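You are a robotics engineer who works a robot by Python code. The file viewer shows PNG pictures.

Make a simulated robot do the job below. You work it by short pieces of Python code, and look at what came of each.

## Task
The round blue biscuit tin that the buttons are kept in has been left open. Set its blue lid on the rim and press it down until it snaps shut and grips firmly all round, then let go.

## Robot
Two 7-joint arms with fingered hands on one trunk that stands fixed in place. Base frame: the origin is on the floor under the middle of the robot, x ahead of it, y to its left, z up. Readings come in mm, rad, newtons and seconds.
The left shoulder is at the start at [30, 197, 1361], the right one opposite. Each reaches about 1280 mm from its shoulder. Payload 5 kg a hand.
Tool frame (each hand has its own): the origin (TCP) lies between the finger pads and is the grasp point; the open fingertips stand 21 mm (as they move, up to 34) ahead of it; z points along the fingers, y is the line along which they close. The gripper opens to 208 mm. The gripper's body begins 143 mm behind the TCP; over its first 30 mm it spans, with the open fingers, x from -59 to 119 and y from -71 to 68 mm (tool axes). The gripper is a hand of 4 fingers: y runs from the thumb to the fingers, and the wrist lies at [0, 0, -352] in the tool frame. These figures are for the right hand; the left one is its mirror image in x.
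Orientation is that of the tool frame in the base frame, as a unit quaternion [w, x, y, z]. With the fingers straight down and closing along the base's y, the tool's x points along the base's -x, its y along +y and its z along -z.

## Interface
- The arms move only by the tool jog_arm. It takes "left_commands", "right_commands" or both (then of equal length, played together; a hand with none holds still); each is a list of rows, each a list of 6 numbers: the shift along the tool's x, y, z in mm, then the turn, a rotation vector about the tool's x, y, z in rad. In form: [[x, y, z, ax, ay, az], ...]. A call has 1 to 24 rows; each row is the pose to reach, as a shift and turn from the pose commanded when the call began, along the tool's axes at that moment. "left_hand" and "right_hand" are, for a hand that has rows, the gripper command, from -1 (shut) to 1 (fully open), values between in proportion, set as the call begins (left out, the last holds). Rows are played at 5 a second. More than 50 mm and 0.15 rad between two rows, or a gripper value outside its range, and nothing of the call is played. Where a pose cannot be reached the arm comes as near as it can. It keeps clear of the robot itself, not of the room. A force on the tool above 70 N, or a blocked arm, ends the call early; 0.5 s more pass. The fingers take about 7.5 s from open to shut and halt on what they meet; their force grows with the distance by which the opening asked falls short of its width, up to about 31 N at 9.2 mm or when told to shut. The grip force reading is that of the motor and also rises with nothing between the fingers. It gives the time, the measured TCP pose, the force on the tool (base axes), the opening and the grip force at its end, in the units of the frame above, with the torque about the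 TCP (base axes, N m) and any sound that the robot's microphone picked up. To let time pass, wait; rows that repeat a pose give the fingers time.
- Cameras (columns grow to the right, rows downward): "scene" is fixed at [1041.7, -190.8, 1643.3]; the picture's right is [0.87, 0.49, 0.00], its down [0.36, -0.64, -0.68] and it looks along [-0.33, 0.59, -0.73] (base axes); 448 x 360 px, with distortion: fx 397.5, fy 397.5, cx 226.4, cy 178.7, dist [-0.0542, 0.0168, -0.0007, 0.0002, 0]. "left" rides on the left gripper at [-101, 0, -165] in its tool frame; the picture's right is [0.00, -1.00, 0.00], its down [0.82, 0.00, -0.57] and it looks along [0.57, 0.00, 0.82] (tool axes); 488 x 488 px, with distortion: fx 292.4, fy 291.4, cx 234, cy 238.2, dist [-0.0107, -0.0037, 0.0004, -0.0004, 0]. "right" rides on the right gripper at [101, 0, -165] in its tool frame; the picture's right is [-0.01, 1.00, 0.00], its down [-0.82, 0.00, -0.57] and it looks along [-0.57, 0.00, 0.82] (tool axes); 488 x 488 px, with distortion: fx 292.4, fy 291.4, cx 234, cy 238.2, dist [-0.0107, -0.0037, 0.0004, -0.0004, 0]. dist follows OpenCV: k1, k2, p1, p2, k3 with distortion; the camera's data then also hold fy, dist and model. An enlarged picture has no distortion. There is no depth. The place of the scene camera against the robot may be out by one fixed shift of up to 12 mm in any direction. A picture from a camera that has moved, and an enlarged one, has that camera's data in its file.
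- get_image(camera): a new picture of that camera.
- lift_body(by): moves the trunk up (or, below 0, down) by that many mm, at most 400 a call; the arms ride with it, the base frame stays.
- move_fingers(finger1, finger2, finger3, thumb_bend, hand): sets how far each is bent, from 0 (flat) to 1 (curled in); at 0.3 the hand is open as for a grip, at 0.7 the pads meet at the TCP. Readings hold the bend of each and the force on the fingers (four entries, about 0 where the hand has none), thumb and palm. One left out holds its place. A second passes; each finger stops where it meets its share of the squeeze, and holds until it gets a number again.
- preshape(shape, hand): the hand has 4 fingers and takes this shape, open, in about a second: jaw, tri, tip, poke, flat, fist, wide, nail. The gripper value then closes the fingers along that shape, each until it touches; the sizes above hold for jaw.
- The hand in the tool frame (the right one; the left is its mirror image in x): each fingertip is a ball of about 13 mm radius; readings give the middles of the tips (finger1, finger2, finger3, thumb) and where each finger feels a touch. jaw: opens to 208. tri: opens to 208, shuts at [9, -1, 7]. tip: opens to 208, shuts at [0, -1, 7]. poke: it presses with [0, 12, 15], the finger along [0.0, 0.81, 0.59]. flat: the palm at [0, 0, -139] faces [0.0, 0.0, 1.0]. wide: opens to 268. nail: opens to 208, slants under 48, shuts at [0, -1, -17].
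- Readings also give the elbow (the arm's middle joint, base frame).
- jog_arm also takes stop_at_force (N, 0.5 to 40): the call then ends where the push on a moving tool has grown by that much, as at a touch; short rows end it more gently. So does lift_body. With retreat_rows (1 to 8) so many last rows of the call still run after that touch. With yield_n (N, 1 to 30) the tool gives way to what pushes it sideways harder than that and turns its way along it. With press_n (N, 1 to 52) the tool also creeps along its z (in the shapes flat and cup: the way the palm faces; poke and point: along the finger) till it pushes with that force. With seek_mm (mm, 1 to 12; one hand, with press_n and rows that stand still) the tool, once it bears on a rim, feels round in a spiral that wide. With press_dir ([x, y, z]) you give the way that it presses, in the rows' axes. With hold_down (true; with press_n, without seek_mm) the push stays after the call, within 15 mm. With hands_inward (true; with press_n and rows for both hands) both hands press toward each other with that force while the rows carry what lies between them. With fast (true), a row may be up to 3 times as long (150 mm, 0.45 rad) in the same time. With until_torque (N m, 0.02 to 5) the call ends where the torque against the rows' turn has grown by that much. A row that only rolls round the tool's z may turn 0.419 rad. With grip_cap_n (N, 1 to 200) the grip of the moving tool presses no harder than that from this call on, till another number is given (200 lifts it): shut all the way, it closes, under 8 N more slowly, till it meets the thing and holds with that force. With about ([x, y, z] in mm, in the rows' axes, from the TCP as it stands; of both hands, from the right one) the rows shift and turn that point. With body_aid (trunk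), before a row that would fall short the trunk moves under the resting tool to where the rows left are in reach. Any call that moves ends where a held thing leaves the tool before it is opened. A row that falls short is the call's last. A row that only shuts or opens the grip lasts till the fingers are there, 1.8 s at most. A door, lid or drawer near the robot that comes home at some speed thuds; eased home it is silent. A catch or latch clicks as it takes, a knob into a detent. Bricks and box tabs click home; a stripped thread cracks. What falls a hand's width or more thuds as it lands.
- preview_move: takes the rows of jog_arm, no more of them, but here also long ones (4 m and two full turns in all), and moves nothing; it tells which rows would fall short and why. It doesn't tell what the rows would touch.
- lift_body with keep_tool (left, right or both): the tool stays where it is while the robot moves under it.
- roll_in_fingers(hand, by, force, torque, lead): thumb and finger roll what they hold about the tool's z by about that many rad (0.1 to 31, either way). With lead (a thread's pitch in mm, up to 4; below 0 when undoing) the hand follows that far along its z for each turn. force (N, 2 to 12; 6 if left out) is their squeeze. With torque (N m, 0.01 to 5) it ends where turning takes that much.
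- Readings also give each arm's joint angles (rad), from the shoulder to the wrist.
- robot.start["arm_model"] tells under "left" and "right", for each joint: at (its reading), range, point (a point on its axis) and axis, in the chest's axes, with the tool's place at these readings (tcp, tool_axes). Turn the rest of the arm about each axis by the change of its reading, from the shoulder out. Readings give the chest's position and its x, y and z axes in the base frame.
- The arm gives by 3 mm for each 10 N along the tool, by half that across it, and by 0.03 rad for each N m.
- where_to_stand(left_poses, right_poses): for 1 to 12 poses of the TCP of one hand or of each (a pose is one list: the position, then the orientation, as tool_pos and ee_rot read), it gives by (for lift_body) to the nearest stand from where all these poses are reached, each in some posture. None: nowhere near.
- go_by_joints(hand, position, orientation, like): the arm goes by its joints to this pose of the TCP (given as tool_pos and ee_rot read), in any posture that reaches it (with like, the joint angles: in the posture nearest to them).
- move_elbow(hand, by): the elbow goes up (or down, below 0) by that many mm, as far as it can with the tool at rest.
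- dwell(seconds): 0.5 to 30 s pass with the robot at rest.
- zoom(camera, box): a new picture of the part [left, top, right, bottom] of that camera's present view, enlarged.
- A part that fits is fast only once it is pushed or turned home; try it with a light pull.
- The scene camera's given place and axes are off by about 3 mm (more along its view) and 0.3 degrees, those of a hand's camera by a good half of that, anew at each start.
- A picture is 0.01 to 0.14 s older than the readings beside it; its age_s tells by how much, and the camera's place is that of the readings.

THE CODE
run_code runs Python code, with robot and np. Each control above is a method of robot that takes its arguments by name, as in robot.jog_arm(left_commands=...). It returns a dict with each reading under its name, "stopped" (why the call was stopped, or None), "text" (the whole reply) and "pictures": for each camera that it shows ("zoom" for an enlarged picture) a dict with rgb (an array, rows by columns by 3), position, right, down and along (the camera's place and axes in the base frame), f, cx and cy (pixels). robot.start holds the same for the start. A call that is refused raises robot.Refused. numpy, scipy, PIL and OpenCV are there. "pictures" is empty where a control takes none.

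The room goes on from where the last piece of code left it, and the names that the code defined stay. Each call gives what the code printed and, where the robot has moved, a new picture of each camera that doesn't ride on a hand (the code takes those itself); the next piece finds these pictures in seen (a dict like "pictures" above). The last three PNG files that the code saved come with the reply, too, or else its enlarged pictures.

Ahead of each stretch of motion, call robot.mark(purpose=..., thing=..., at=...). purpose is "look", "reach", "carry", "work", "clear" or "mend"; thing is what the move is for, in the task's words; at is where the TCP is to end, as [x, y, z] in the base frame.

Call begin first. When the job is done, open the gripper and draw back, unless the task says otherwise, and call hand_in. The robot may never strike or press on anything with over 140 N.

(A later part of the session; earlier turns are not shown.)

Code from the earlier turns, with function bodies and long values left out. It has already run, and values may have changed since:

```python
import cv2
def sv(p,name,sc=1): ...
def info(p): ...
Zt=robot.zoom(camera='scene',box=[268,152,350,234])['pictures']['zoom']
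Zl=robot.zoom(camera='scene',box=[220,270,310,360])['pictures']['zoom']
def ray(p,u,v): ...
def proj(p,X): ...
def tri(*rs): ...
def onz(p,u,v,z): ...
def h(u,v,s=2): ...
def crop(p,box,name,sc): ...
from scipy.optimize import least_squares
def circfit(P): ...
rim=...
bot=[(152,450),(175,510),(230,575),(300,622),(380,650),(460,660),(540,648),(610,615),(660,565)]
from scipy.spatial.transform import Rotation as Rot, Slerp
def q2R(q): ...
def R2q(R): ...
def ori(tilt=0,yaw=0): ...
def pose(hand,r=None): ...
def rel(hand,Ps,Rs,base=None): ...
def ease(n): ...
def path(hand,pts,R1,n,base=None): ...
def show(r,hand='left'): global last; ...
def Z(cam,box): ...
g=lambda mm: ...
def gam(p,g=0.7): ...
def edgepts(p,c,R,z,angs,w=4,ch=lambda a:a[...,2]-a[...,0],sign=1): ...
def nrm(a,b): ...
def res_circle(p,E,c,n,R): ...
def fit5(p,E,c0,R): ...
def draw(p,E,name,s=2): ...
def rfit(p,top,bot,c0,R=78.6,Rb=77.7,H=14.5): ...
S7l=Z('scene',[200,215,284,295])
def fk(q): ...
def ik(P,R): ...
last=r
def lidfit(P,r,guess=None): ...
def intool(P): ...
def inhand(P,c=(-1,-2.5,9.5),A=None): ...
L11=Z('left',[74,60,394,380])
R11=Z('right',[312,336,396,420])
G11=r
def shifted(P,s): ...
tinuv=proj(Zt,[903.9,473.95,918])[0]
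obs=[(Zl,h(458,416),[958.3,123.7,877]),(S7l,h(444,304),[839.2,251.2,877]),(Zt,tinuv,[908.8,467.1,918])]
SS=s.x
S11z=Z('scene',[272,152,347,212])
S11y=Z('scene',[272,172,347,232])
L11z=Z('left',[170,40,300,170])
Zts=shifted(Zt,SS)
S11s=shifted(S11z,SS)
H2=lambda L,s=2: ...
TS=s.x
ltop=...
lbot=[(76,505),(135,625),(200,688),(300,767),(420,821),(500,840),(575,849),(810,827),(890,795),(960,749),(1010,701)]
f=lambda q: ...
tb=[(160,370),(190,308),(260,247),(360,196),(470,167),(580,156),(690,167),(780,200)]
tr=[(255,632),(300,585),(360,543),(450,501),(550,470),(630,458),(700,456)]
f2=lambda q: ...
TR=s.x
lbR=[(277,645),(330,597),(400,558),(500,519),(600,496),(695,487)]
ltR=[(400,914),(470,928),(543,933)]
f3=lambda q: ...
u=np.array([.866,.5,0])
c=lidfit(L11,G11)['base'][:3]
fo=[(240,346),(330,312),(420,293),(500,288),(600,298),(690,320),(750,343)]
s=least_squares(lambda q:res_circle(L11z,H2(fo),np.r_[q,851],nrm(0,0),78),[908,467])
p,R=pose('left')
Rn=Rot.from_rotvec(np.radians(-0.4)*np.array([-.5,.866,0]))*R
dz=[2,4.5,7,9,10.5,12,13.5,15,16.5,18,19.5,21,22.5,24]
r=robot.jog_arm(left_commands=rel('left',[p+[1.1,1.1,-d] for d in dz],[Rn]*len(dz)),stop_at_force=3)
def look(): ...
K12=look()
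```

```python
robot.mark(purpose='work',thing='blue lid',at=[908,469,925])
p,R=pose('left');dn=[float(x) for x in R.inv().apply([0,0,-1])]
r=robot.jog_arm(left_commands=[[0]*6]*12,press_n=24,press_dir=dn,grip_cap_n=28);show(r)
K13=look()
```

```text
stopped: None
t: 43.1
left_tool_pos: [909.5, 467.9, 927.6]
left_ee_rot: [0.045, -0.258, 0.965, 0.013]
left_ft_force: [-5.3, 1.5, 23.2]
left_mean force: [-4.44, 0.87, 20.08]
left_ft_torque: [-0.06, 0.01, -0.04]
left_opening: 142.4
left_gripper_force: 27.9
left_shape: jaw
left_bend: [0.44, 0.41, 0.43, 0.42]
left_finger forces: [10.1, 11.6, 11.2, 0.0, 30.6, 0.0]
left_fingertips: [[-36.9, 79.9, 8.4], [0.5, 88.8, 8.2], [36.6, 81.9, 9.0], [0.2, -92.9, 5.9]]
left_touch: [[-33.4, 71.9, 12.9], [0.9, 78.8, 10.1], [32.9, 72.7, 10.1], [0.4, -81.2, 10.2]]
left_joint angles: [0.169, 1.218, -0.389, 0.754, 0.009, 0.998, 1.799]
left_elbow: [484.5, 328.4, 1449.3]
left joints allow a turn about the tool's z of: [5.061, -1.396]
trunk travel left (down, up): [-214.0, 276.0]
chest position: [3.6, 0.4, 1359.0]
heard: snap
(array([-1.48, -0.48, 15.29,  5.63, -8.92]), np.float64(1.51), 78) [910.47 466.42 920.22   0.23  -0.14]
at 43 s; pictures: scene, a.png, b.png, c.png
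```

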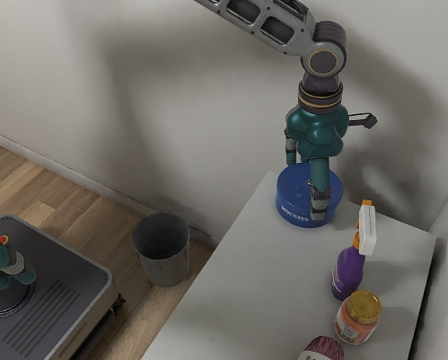

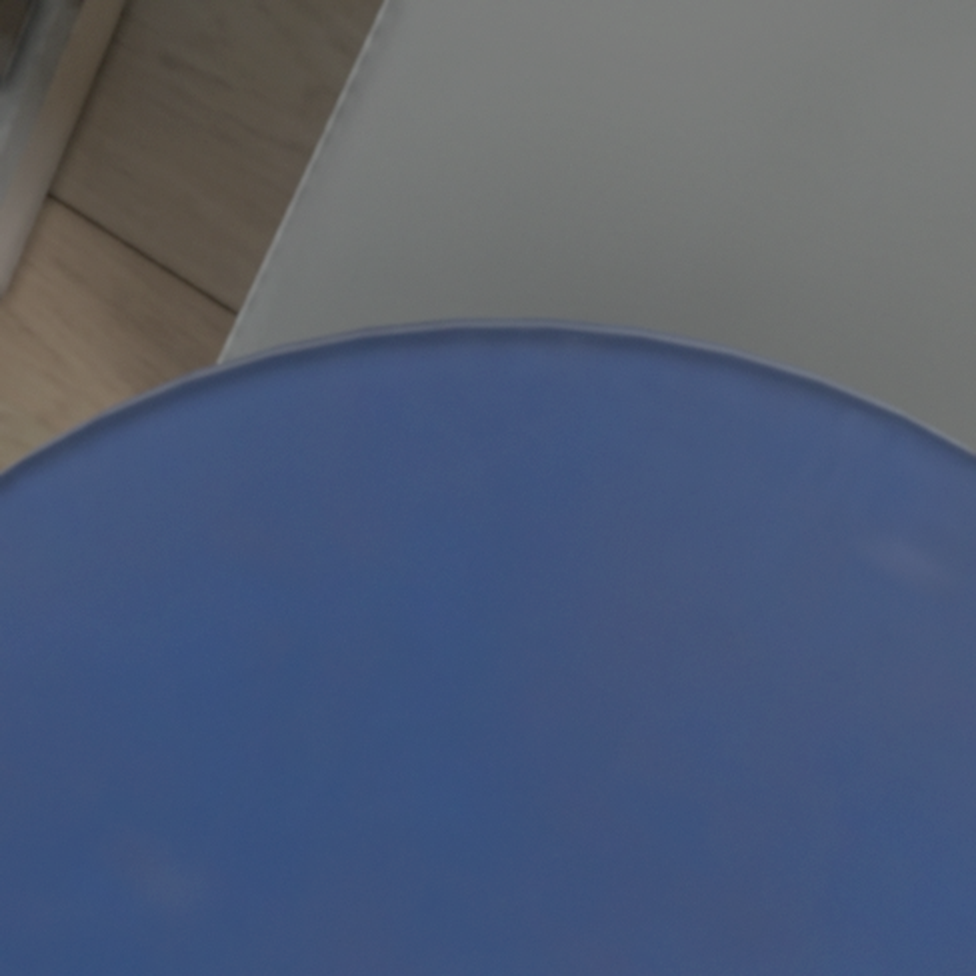

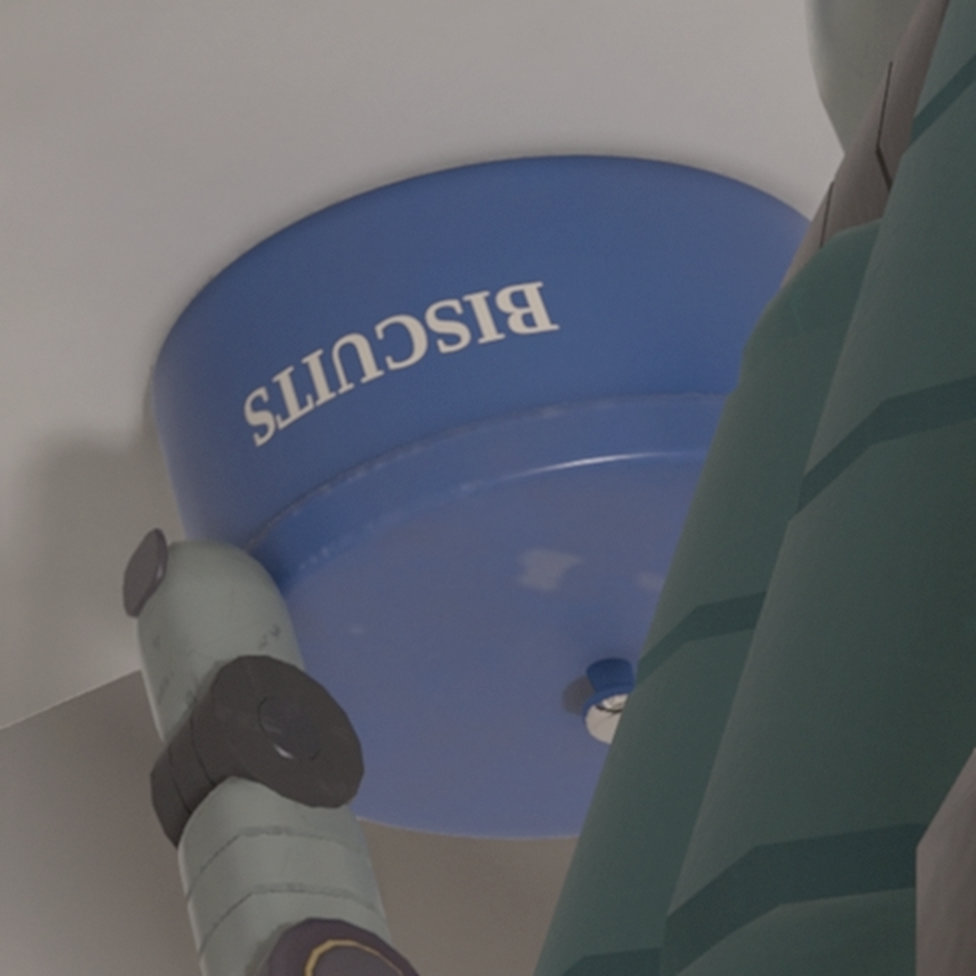

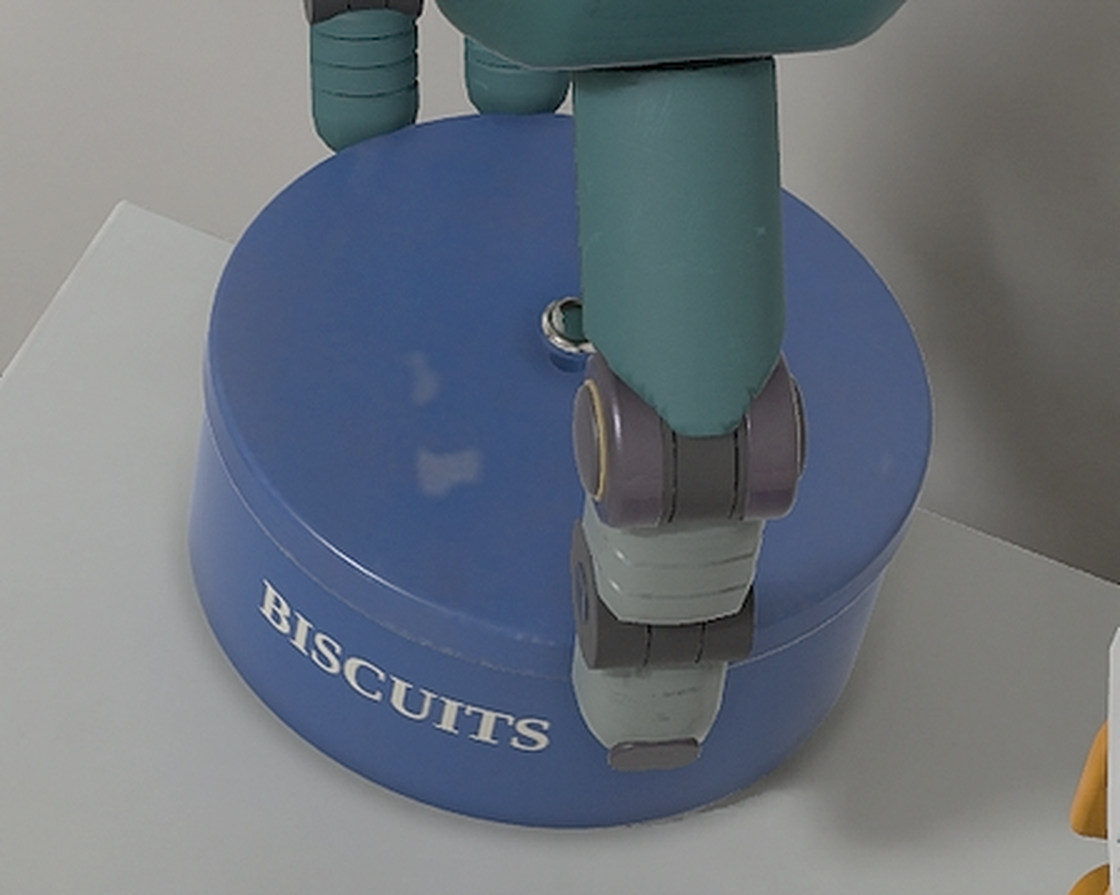

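```python
robot.mark(purpose='work',thing='blue lid',at=[908.5,468,932])
p,R=pose('left')
dz=[2,4.5,7,9,10.5,11.5]
r=robot.jog_arm(left_commands=rel('left',[p+[0,0,d] for d in dz]+[p+[0,0,dz[-1]]]*2,[R]*(len(dz)+2)));show(r)
K14=look()
def shiftpx(A,B,box):
    x0,y0,x1,y1=[int(v/2.5) for v in box]
    a=cv2.cvtColor(np.asarray(A['rgb']).astype(np.uint8),cv2.COLOR_RGB2GRAY);b=cv2.cvtColor(np.asarray(B['rgb']).astype(np.uint8),cv2.COLOR_RGB2GRAY)
    up=lambda im:cv2.resize(im,None,fx=8,fy=8,interpolation=cv2.INTER_CUBIC)
    m=cv2.matchTemplate(up(b[y0-14:y1+14,x0-14:x1+14]),up(a[y0:y1,x0:x1]),cv2.TM_CCOEFF_NORMED);l=cv2.minMaxLoc(m)[3];return l[0]/8-14,l[1]/8-14
for n,K in (('set on',K12),('pull',K14)):
    print(n,'vs pressed: tin',shiftpx(K13[3],K[3],(380,680,555,755)),'lid',shiftpx(K13[3],K[3],(390,340,500,510)))
```

```text
stopped: None
t: 44.8
left_tool_pos: [907.4, 469.0, 929.2]
left_ee_rot: [0.043, -0.257, 0.965, 0.011]
left_ft_force: [-0.8, 1.5, 5.4]
left_mean force: [-1.28, 0.69, 4.42]
left_ft_torque: [-0.08, -0.1, -0.02]
left_opening: 141.2
left_gripper_force: 28.3
left_shape: jaw
left_bend: [0.45, 0.41, 0.44, 0.42]
left_finger forces: [7.7, 9.9, 10.5, 0.0, 26.0, 0.0]
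left_fingertips: [[-36.9, 78.2, 7.1], [0.5, 88.8, 8.2], [36.6, 81.9, 9.0], [0.2, -92.9, 5.9]]
left_touch: [[-33.2, 71.5, 14.0], [1.3, 78.4, 10.6], [32.7, 73.5, 9.2], [-0.1, -82.3, 10.7]]
left_joint angles: [0.168, 1.208, -0.389, 0.768, 0.01, 0.995, 1.798]
left_elbow: [482.9, 327.8, 1450.8]
left joints allow a turn about the tool's z of: [5.061, -1.396]
trunk travel left (down, up): [-214.0, 276.0]
chest position: [6.7, 0.7, 1359.6]
(array([-0.8 , -2.22,  8.91,  5.56,  0.47]), np.float64(0.11), 79) [910.26 468.44 920.21   0.18  -0.19]
set on vs pressed: tin (-0.25, -0.625) lid (0.0, -1.125)
pull vs pressed: tin (0.0, 0.125) lid (0.0, 0.25)
at 45 s; pictures: scene, a.png, b.png, c.png
```

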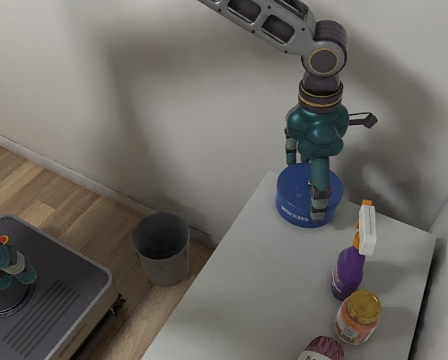

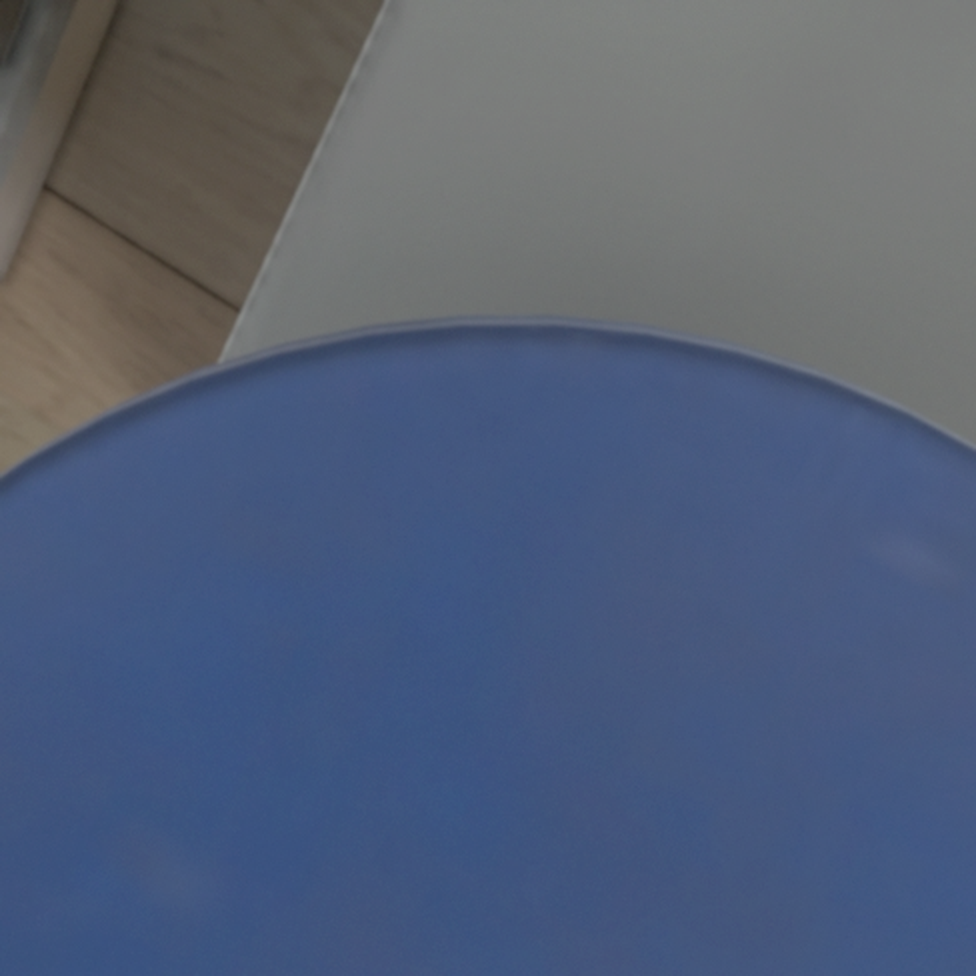

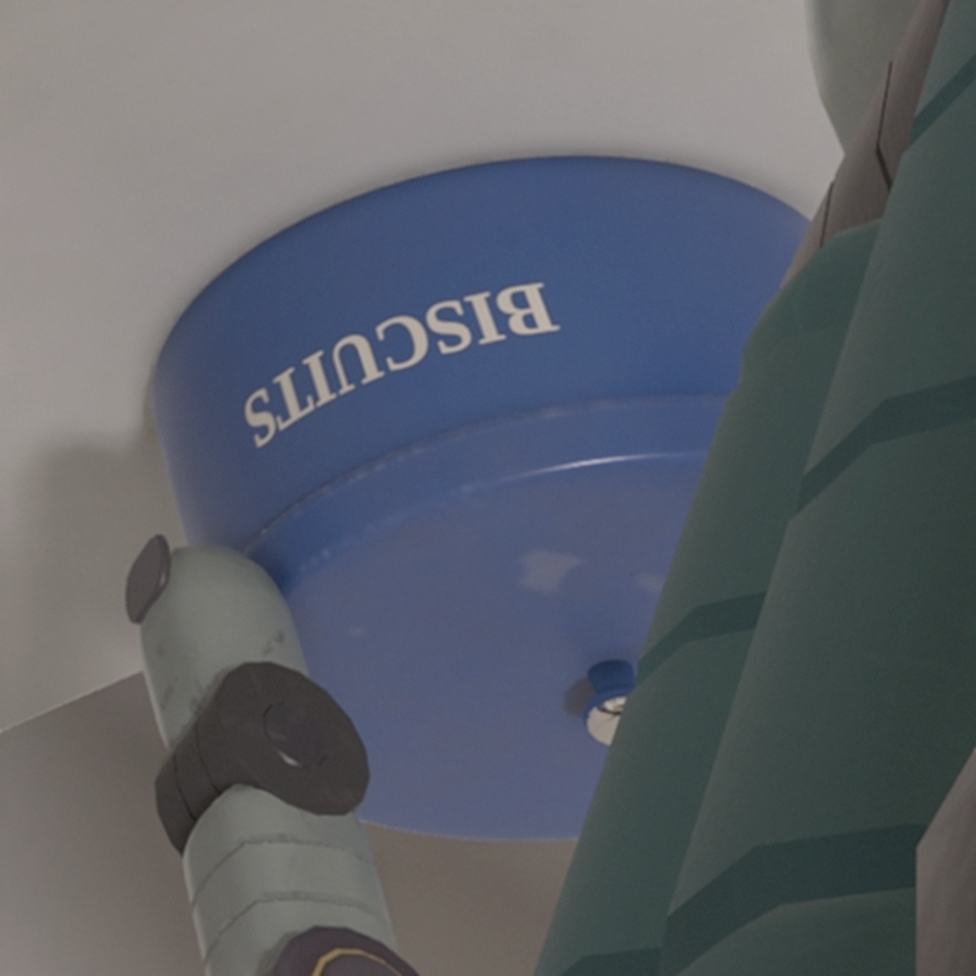

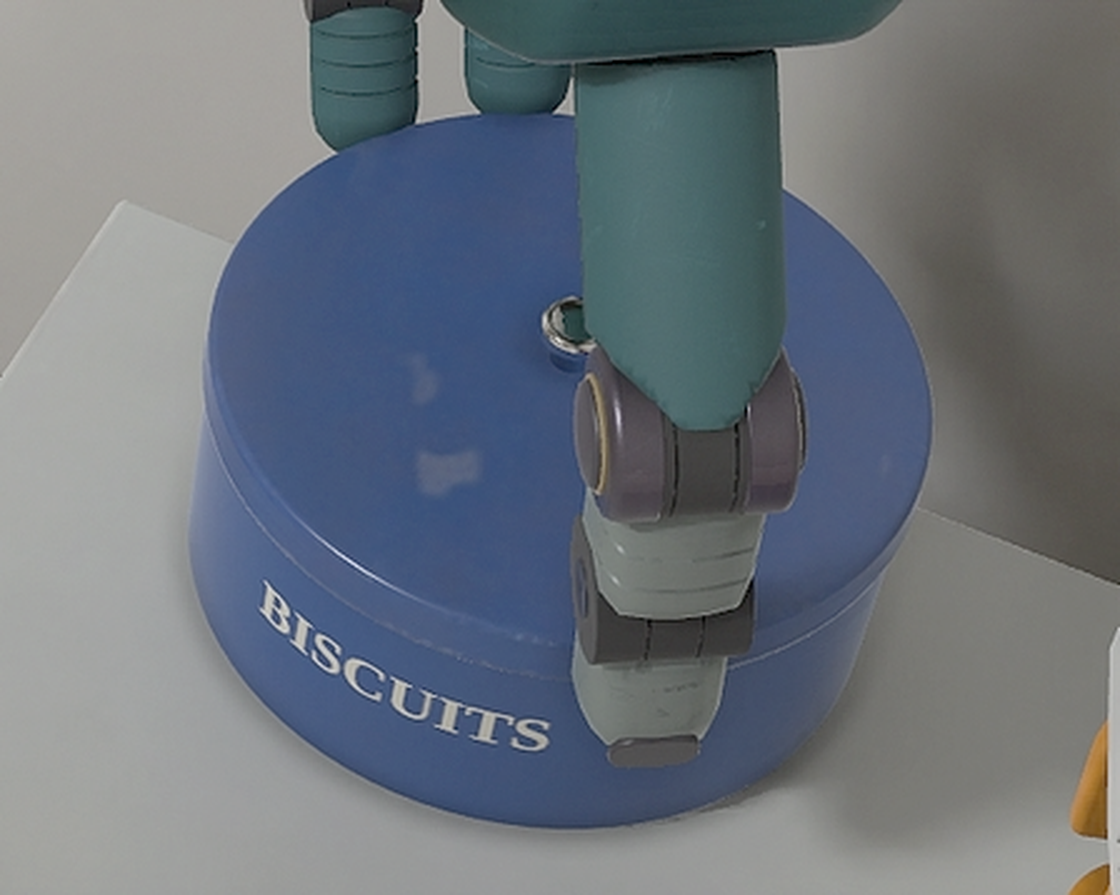

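```python
robot.mark(purpose='work',thing='blue lid',at=[907.5,469,934])
p,R=pose('left')
dz=[2,4.5,6.8,8,8,8]
r=robot.jog_arm(left_commands=rel('left',[p+[0,0,d] for d in dz],[R]*len(dz)));show(r)
K15=look()
print('pull vs pressed: tin',shiftpx(K13[3],K15[3],(380,680,555,755)),shiftpx(K13[3],K15[3],(255,580,360,690)),'lid',shiftpx(K13[3],K15[3],(390,340,500,510)))
```

```text
stopped: None
t: 46.1
left_tool_pos: [909.5, 467.3, 939.9]
left_ee_rot: [0.039, -0.258, 0.965, 0.016]
left_ft_force: [1.7, -0.9, 7.9]
left_mean force: [0.64, -1.58, 7.79]
left_ft_torque: [0.19, 0.41, 0.02]
left_opening: 115.1
left_gripper_force: 28.3
left_shape: jaw
left_bend: [0.52, 0.46, 0.47, 0.48]
left_finger forces: [0.1, 7.0, 12.7, 0.0, 20.3, 0.0]
left_fingertips: [[-37.1, 58.7, 8.8], [0.1, 75.0, 8.7], [37.1, 71.8, 8.2], [-0.2, -74.1, 5.1]]
left_touch: [-, [6.7, 77.9, 23.1], [35.5, 70.3, 19.5], [-1.0, -81.1, 22.4]]
left_joint angles: [0.161, 1.208, -0.394, 0.747, 0.005, 1.025, 1.805]
left_elbow: [481.7, 325.6, 1451.3]
left joints allow a turn about the tool's z of: [5.061, -1.396]
trunk travel left (down, up): [-214.0, 276.0]
chest position: [6.6, -1.1, 1359.2]
(array([ 0.01, -3.04, 18.56,  4.8 , -0.3 ]), np.float64(0.39), 123) [913.01 467.97 920.26   8.14   9.19]
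pull vs pressed: tin (1.25, 4.25) (1.125, 4.125) lid (1.25, 4.125)
at 46 s; pictures: scene, a.png, b.png, c.png
```

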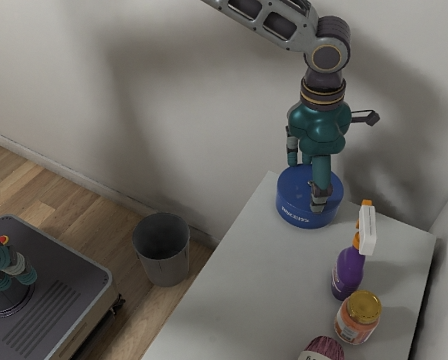

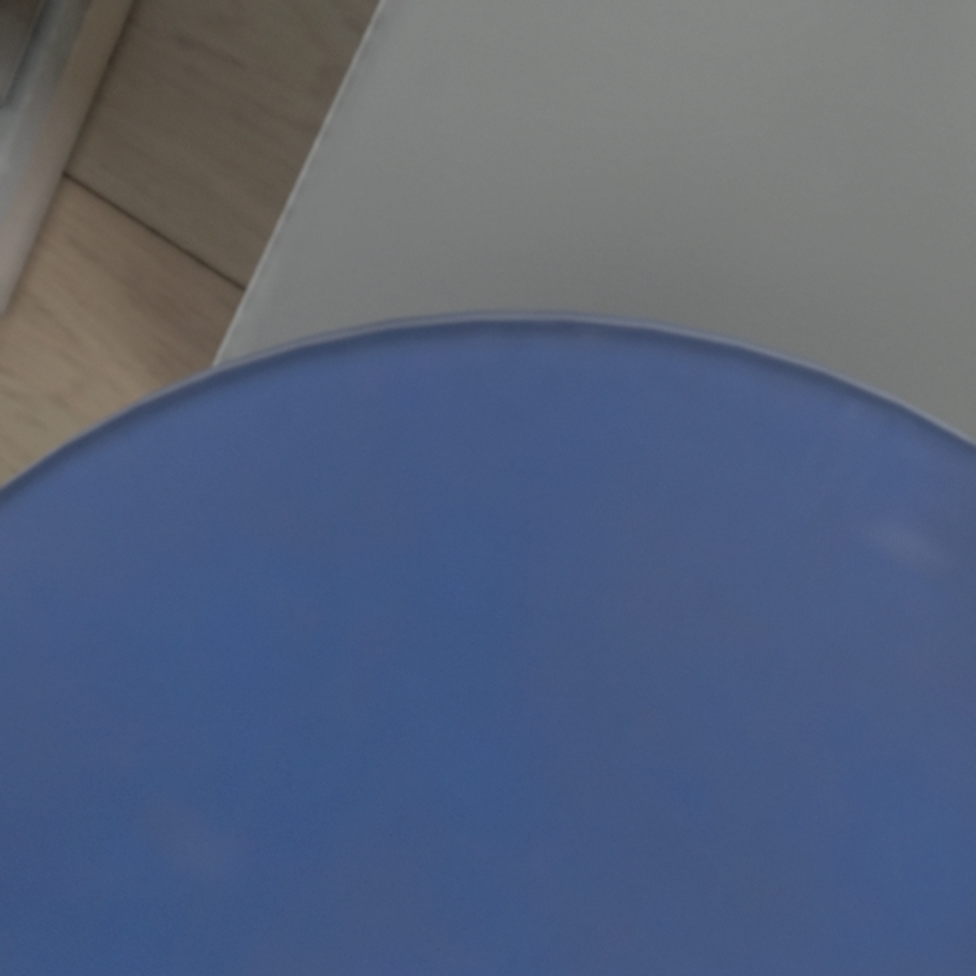

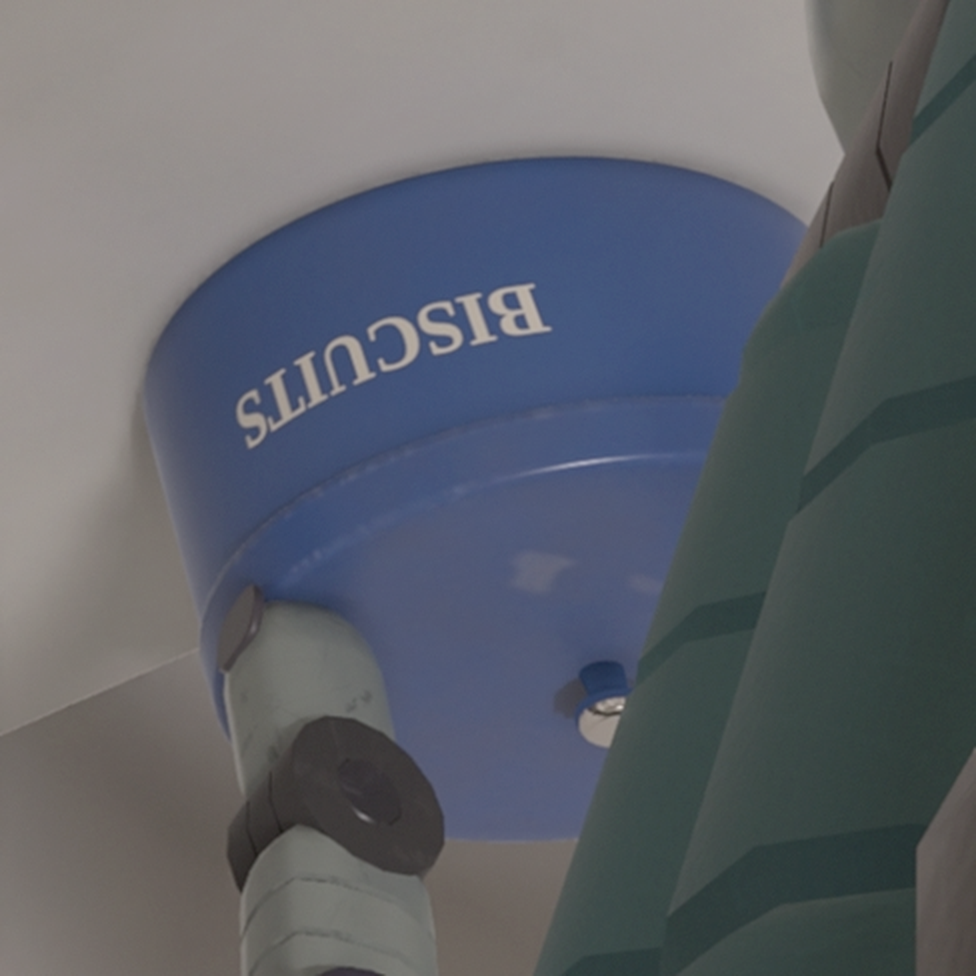

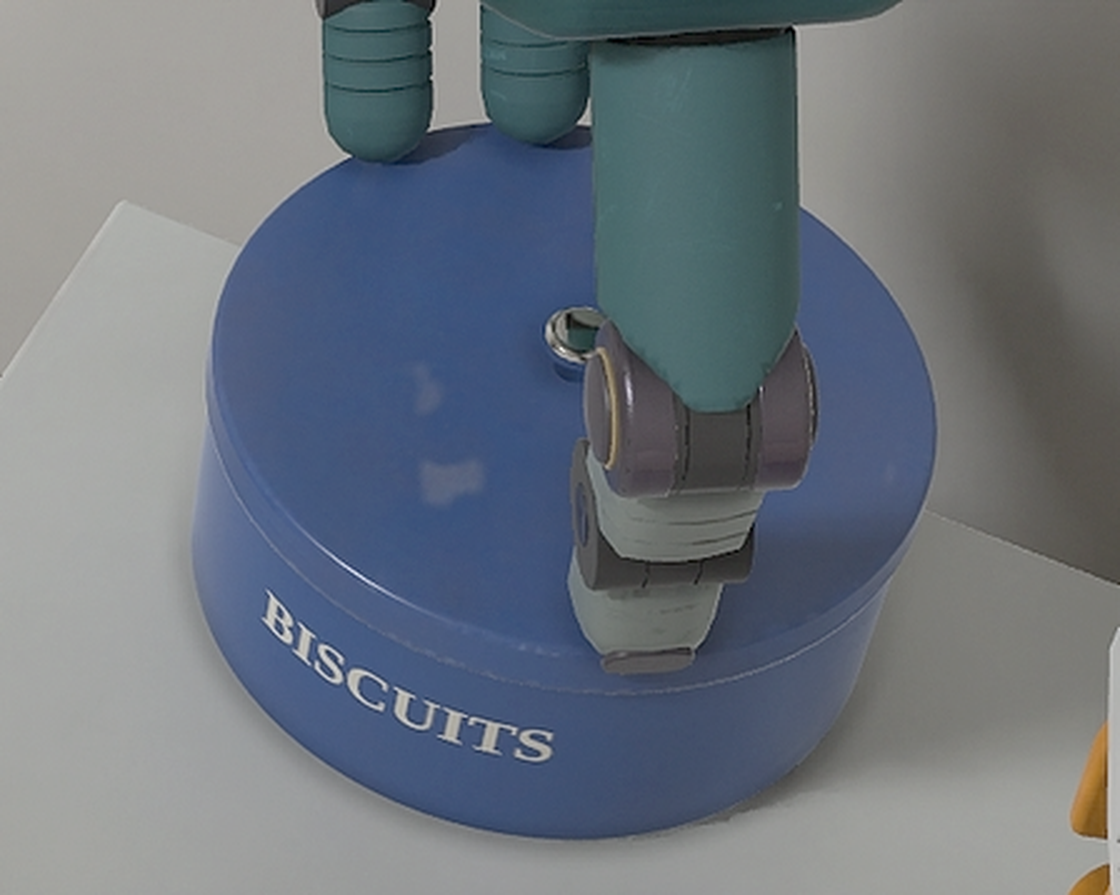

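```python
robot.mark(purpose='work',thing='blue lid',at=[909.5,467,937])
p,R=pose('left');dn=[float(x) for x in R.inv().apply([0,0,-1])]
r=robot.jog_arm(left_commands=[[0]*6]*9,press_n=40,press_dir=dn);show(r)
K16=look()
print('vs pressed: tin',shiftpx(K13[3],K16[3],(380,680,555,755)),shiftpx(K13[3],K16[3],(255,580,360,690)),'lid',shiftpx(K13[3],K16[3],(390,340,500,510)))
sv(gam(K16[0]),'a.png',2)
```

```text
stopped: None
t: 48.1
left_tool_pos: [910.6, 466.7, 938.1]
left_ee_rot: [0.038, -0.258, 0.965, 0.016]
left_ft_force: [-4.0, -2.6, 39.6]
left_mean force: [-2.42, -2.88, 32.9]
left_ft_torque: [0.07, 0.67, 0.08]
left_opening: 114.3
left_gripper_force: 27.8
left_shape: jaw
left_bend: [0.52, 0.46, 0.47, 0.48]
left_finger forces: [4.0, 7.5, 19.2, 0.0, 30.2, 0.1]
left_fingertips: [[-37.5, 59.0, 7.2], [0.5, 75.4, 9.6], [37.3, 72.2, 7.2], [-0.2, -74.1, 5.1]]
left_touch: [[-29.0, 58.3, 21.9], [6.0, 78.8, 23.2], [34.7, 72.5, 19.1], [0.2, -80.2, 21.5]]
left_joint angles: [0.168, 1.23, -0.396, 0.71, 0.007, 1.044, 1.806]
left_elbow: [486.7, 327.8, 1444.8]
left joints allow a turn about the tool's z of: [5.061, -1.396]
trunk travel left (down, up): [-214.0, 276.0]
chest position: [4.3, -1.6, 1359.3]
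(array([-0.05, -2.18, 17.61,  4.78, -0.43]), np.float64(0.37), 124) [911.81 466.39 919.68   1.28   1.3 ]
vs pressed: tin (1.625, 4.0) (1.5, 3.875) lid (1.5, 3.75)
at 48 s; pictures: scene, b.png, c.png, a.png
```

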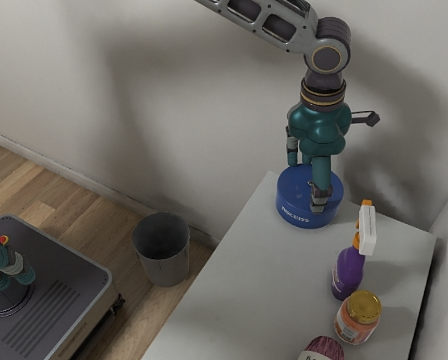

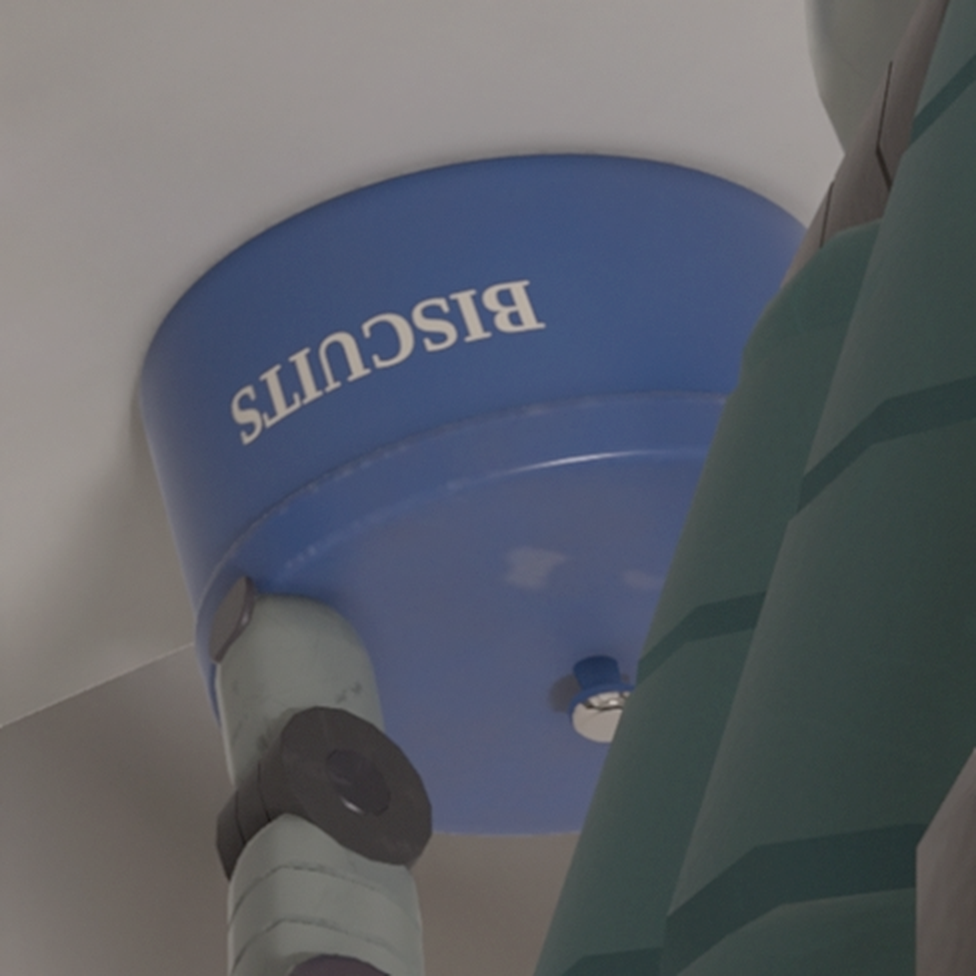

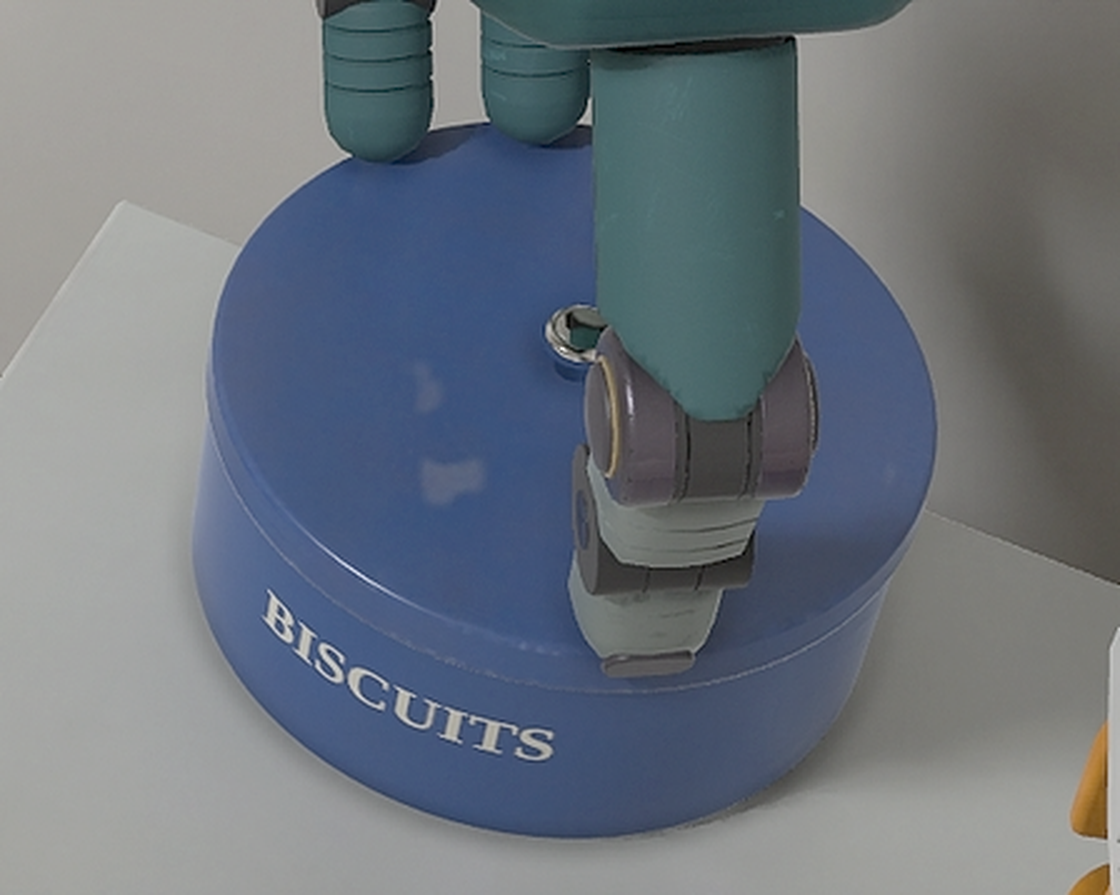

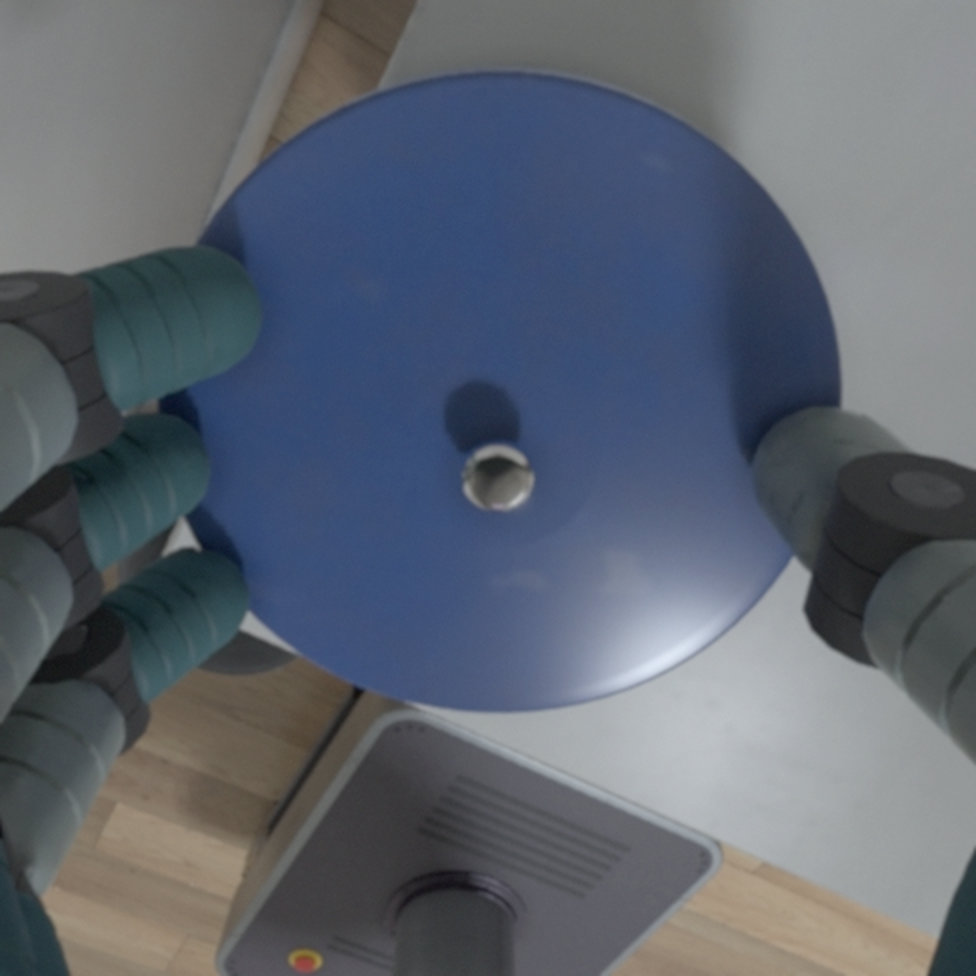

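```python
robot.mark(purpose='work',thing='blue lid',at=[909.5,467,923])
p,R=pose('left')
dz=[10,19,25,28,29,29,29,29]
r=robot.jog_arm(left_commands=rel('left',[p+[0,0,d] for d in dz],[R]*len(dz)),left_hand=g(170),grip_cap_n=10);last=r
print(r['stopped'],r['left_tool_pos'],r['left_ft_force'],r['left_opening'],r['left_finger forces'],r['left_fingertips'])
assert r['left_opening']>162 and max(r['left_finger forces'])<1
r=robot.jog_arm(left_commands=path('left',[[909.6,467,923]],ori(4.5,30),5));last=r
print(r['stopped'],r['left_tool_pos'],r['left_ft_force'],r['left_opening'],r['left_finger forces'])
r=robot.jog_arm(left_commands=[[0]*6],left_hand=-1,grip_cap_n=10);show(r)
K17=look()
```

```text
None [906.7, 468.1, 945.7] [-0.7, 0.3, -0.4] 169.9 [0.0, 0.0, 0.0, 0.0, 0.0, 0.0] [[-36.9, 97.5, 7.3], [-1.1, 97.8, 7.6], [36.4, 98.3, 7.9], [-0.5, -100.4, 6.1]]
None [913.1, 466.4, 931.4] [-3.7, 0.7, 15.9] 169.5 [0.0, 0.0, 0.0, 0.0, 15.7, 0.0]
stopped: None
t: 54.4
left_tool_pos: [914.8, 463.9, 932.8]
left_ee_rot: [0.046, -0.258, 0.965, -0.009]
left_ft_force: [2.1, -3.6, 15.5]
left_mean force: [0.09, -2.39, 15.28]
left_ft_torque: [-1.13, -0.68, -0.01]
left_opening: 121.0
left_gripper_force: 10.1
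left_shape: jaw
left_bend: [0.5, 0.46, 0.48, 0.46]
left_finger forces: [2.6, 3.5, 2.8, 0.1, 18.9, 0.0]
left_fingertips: [[-36.8, 64.8, 9.6], [0.6, 74.9, 8.8], [37.4, 70.0, 8.6], [-0.4, -85.4, 4.2]]
left_touch: [[-30.3, 56.8, 13.9], [1.6, 65.3, 10.8], [32.7, 60.2, 8.3], [0.6, -85.2, 16.4]]
left_joint angles: [0.19, 1.218, -0.365, 0.728, 0.037, 1.016, 1.773]
left_elbow: [480.0, 339.1, 1447.1]
left joints allow a turn about the tool's z of: [5.061, -1.396]
trunk travel left (down, up): [-214.0, 276.0]
chest position: [5.2, 1.4, 1359.0]
(array([-26.23,  -2.21,  18.57,  54.31, -12.65]), np.float64(3.16), 101) [916.57 460.38 923.51   0.06  -1.44]
at 54 s; pictures: scene, a.png, b.png, c.png
```

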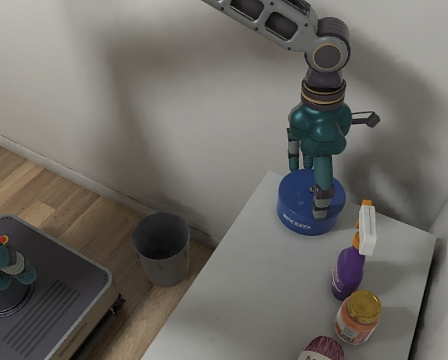

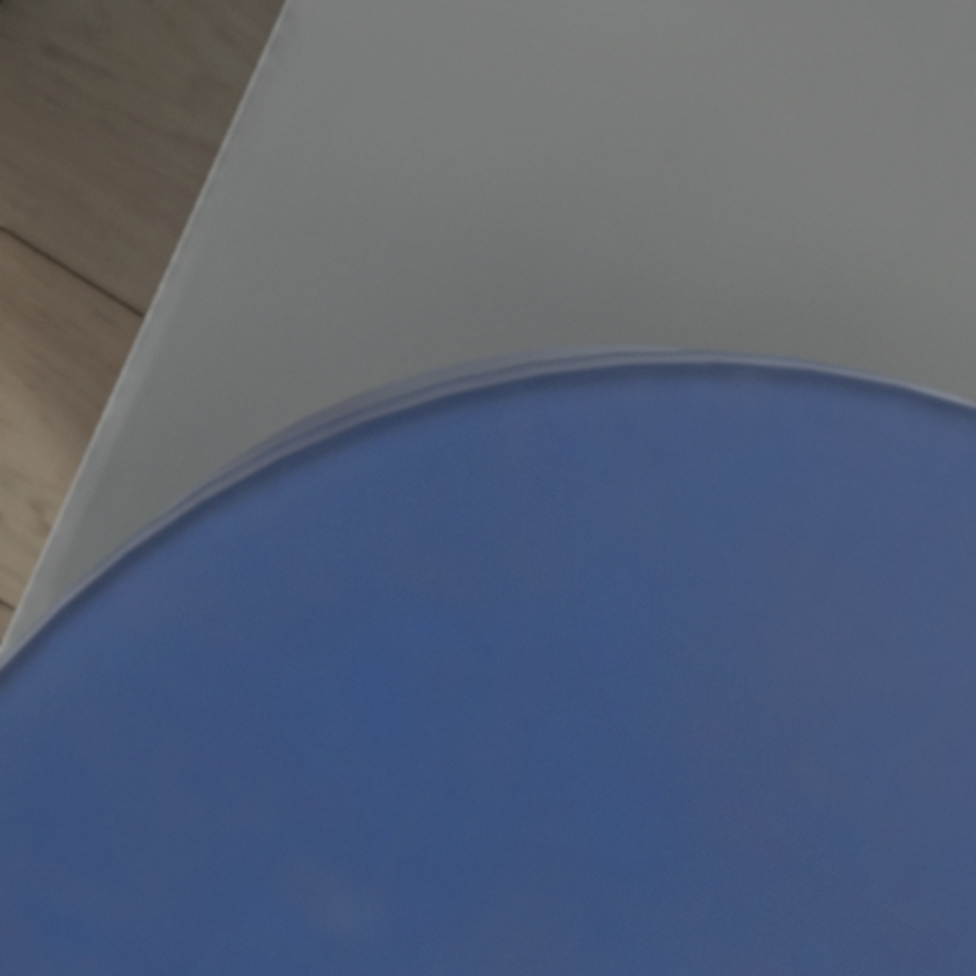

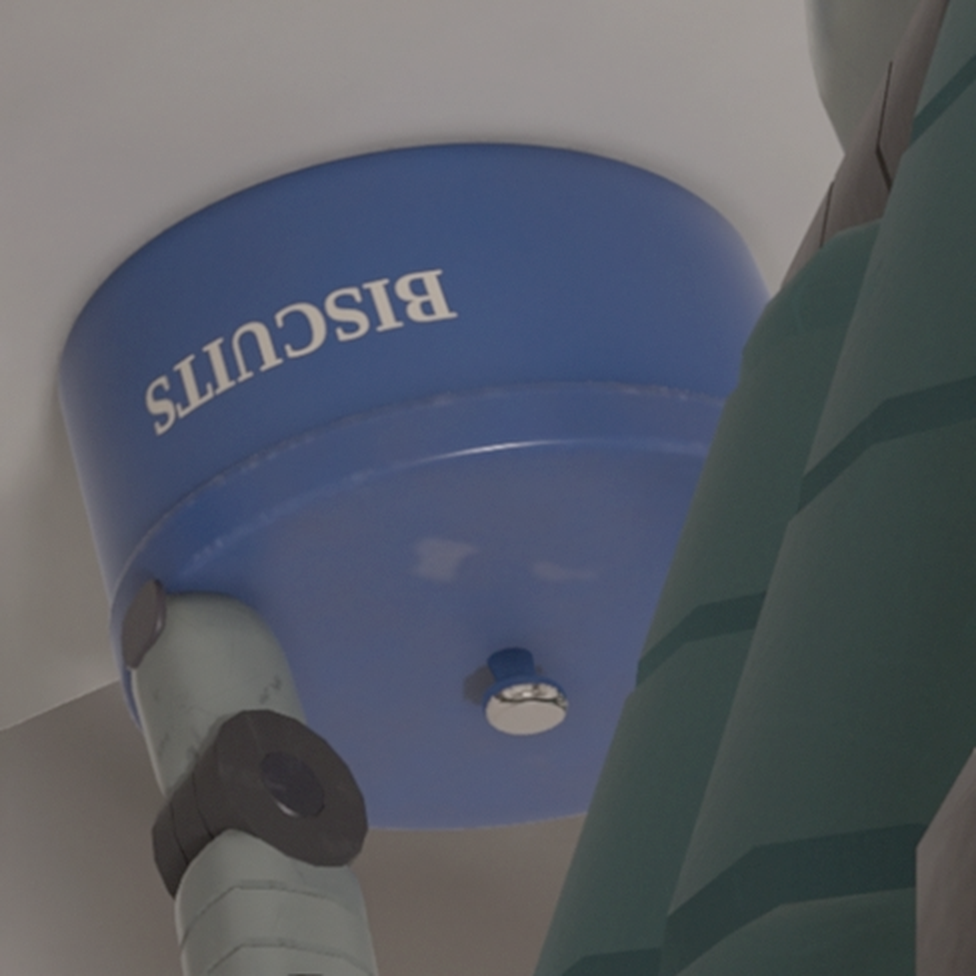

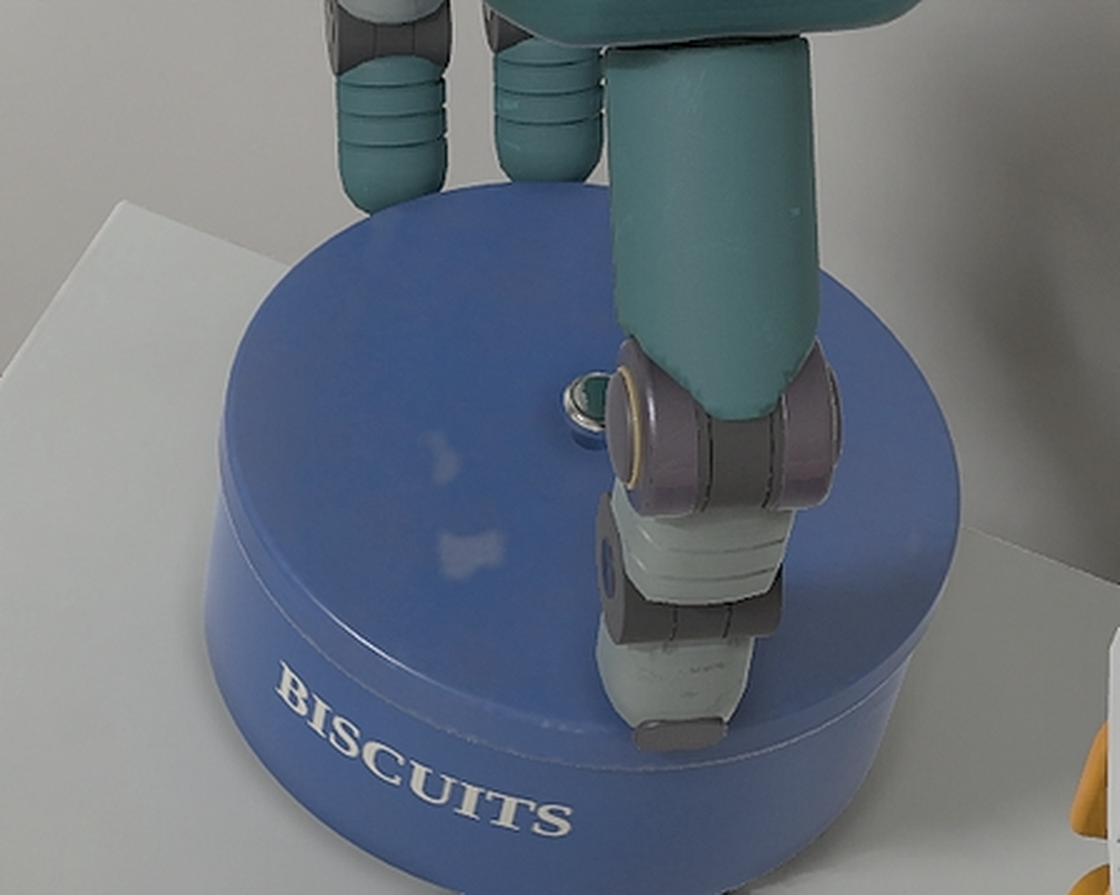

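```python
sx=shiftpx  # tin place from the scene camera
Ss=shifted(K17[3],SS)
lt_=[(224,420),(250,325),(300,260),(370,212),(445,189),(550,182),(830,278),(900,347),(950,440)]
s=least_squares(lambda q:res_circle(Ss,H2(lt_,2.5),np.r_[q,919],nrm(0,0),79.2),[915,450]);print('tin now',s.x,np.std(s.fun))
print(inhand(K17[0],c=(1,-17,12),A=np.radians(180-np.r_[np.arange(-60,-30,1.5),np.arange(31,50,1.5),np.arange(134,245,1.5)])))
robot.mark(purpose='mend',thing='blue lid',at=[float(s.x[0])-2,float(s.x[1])+1,948])
p,R=pose('left');Rc=ori(4.5,30)
rows=[[*map(float,Rc.inv().apply([0,0,d])),0,0,0] for d in (2,7,14,20,24)]
r=robot.jog_arm(left_commands=rows,left_hand=g(139));last=r
print(r['stopped'],r['left_tool_pos'],r['left_ft_force'],r['left_opening'],r['left_finger forces'])
assert max(r['left_finger forces'])<0.7
r=robot.jog_arm(left_commands=path('left',[[s.x[0]-2,s.x[1]+1,948]],Rc,8),left_hand=g(184));show(r)
L18=Z('left',[74,60,394,380]);S18=Z('scene',[268,158,354,244])
p,R=pose('left');F=lidfit(L18,r,np.r_[s.x,920]);print(F)
sv(gam(L18),'a.png',2);sv(gam(S18),'b.png',2.5)
```

```text
tin now [921.39 447.21] 0.4351203617023287
(array([  2.17, -16.09,  12.46,   5.08,   2.88]), np.float64(0.23), 67)
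None [911.3, 467.2, 945.7] [0.4, -0.2, -1.0] 138.7 [0.0, 0.0, 0.2, 0.0, 0.0, 0.1]
stopped: None
t: 58.7
left_tool_pos: [919.2, 447.0, 949.4]
left_ee_rot: [0.037, -0.262, 0.964, 0.007]
left_ft_force: [-0.7, -0.1, -0.1]
left_ft_torque: [0.02, 0.02, -0.03]
left_opening: 183.8
left_gripper_force: 0.1
left_shape: jaw
left_bend: [0.35, 0.35, 0.35, 0.35]
left_finger forces: [0.1, 0.0, 0.1, 0.0, 0.1, 0.1]
left_fingertips: [[-37.2, 104.6, 8.3], [0.1, 104.2, 7.6], [37.3, 105.1, 8.1], [-0.2, -107.0, 5.8]]
left_joint angles: [0.148, 1.22, -0.393, 0.709, 0.019, 1.063, 1.824]
left_elbow: [484.6, 320.5, 1450.9]
left joints allow a turn about the tool's z of: [5.061, -1.222]
trunk travel left (down, up): [-214.0, 276.0]
chest position: [6.5, 0.6, 1360.0]
{'base': array([922.05, 448.77, 920.36,   0.25,   0.59]), 'tool': array([-1.17,  0.26, 29.2 ]), 'ntool': array([-4.82,  0.05]), 's': np.float64(0.09), 'n': 66}
at 59 s; pictures: scene, a.png, b.png
```

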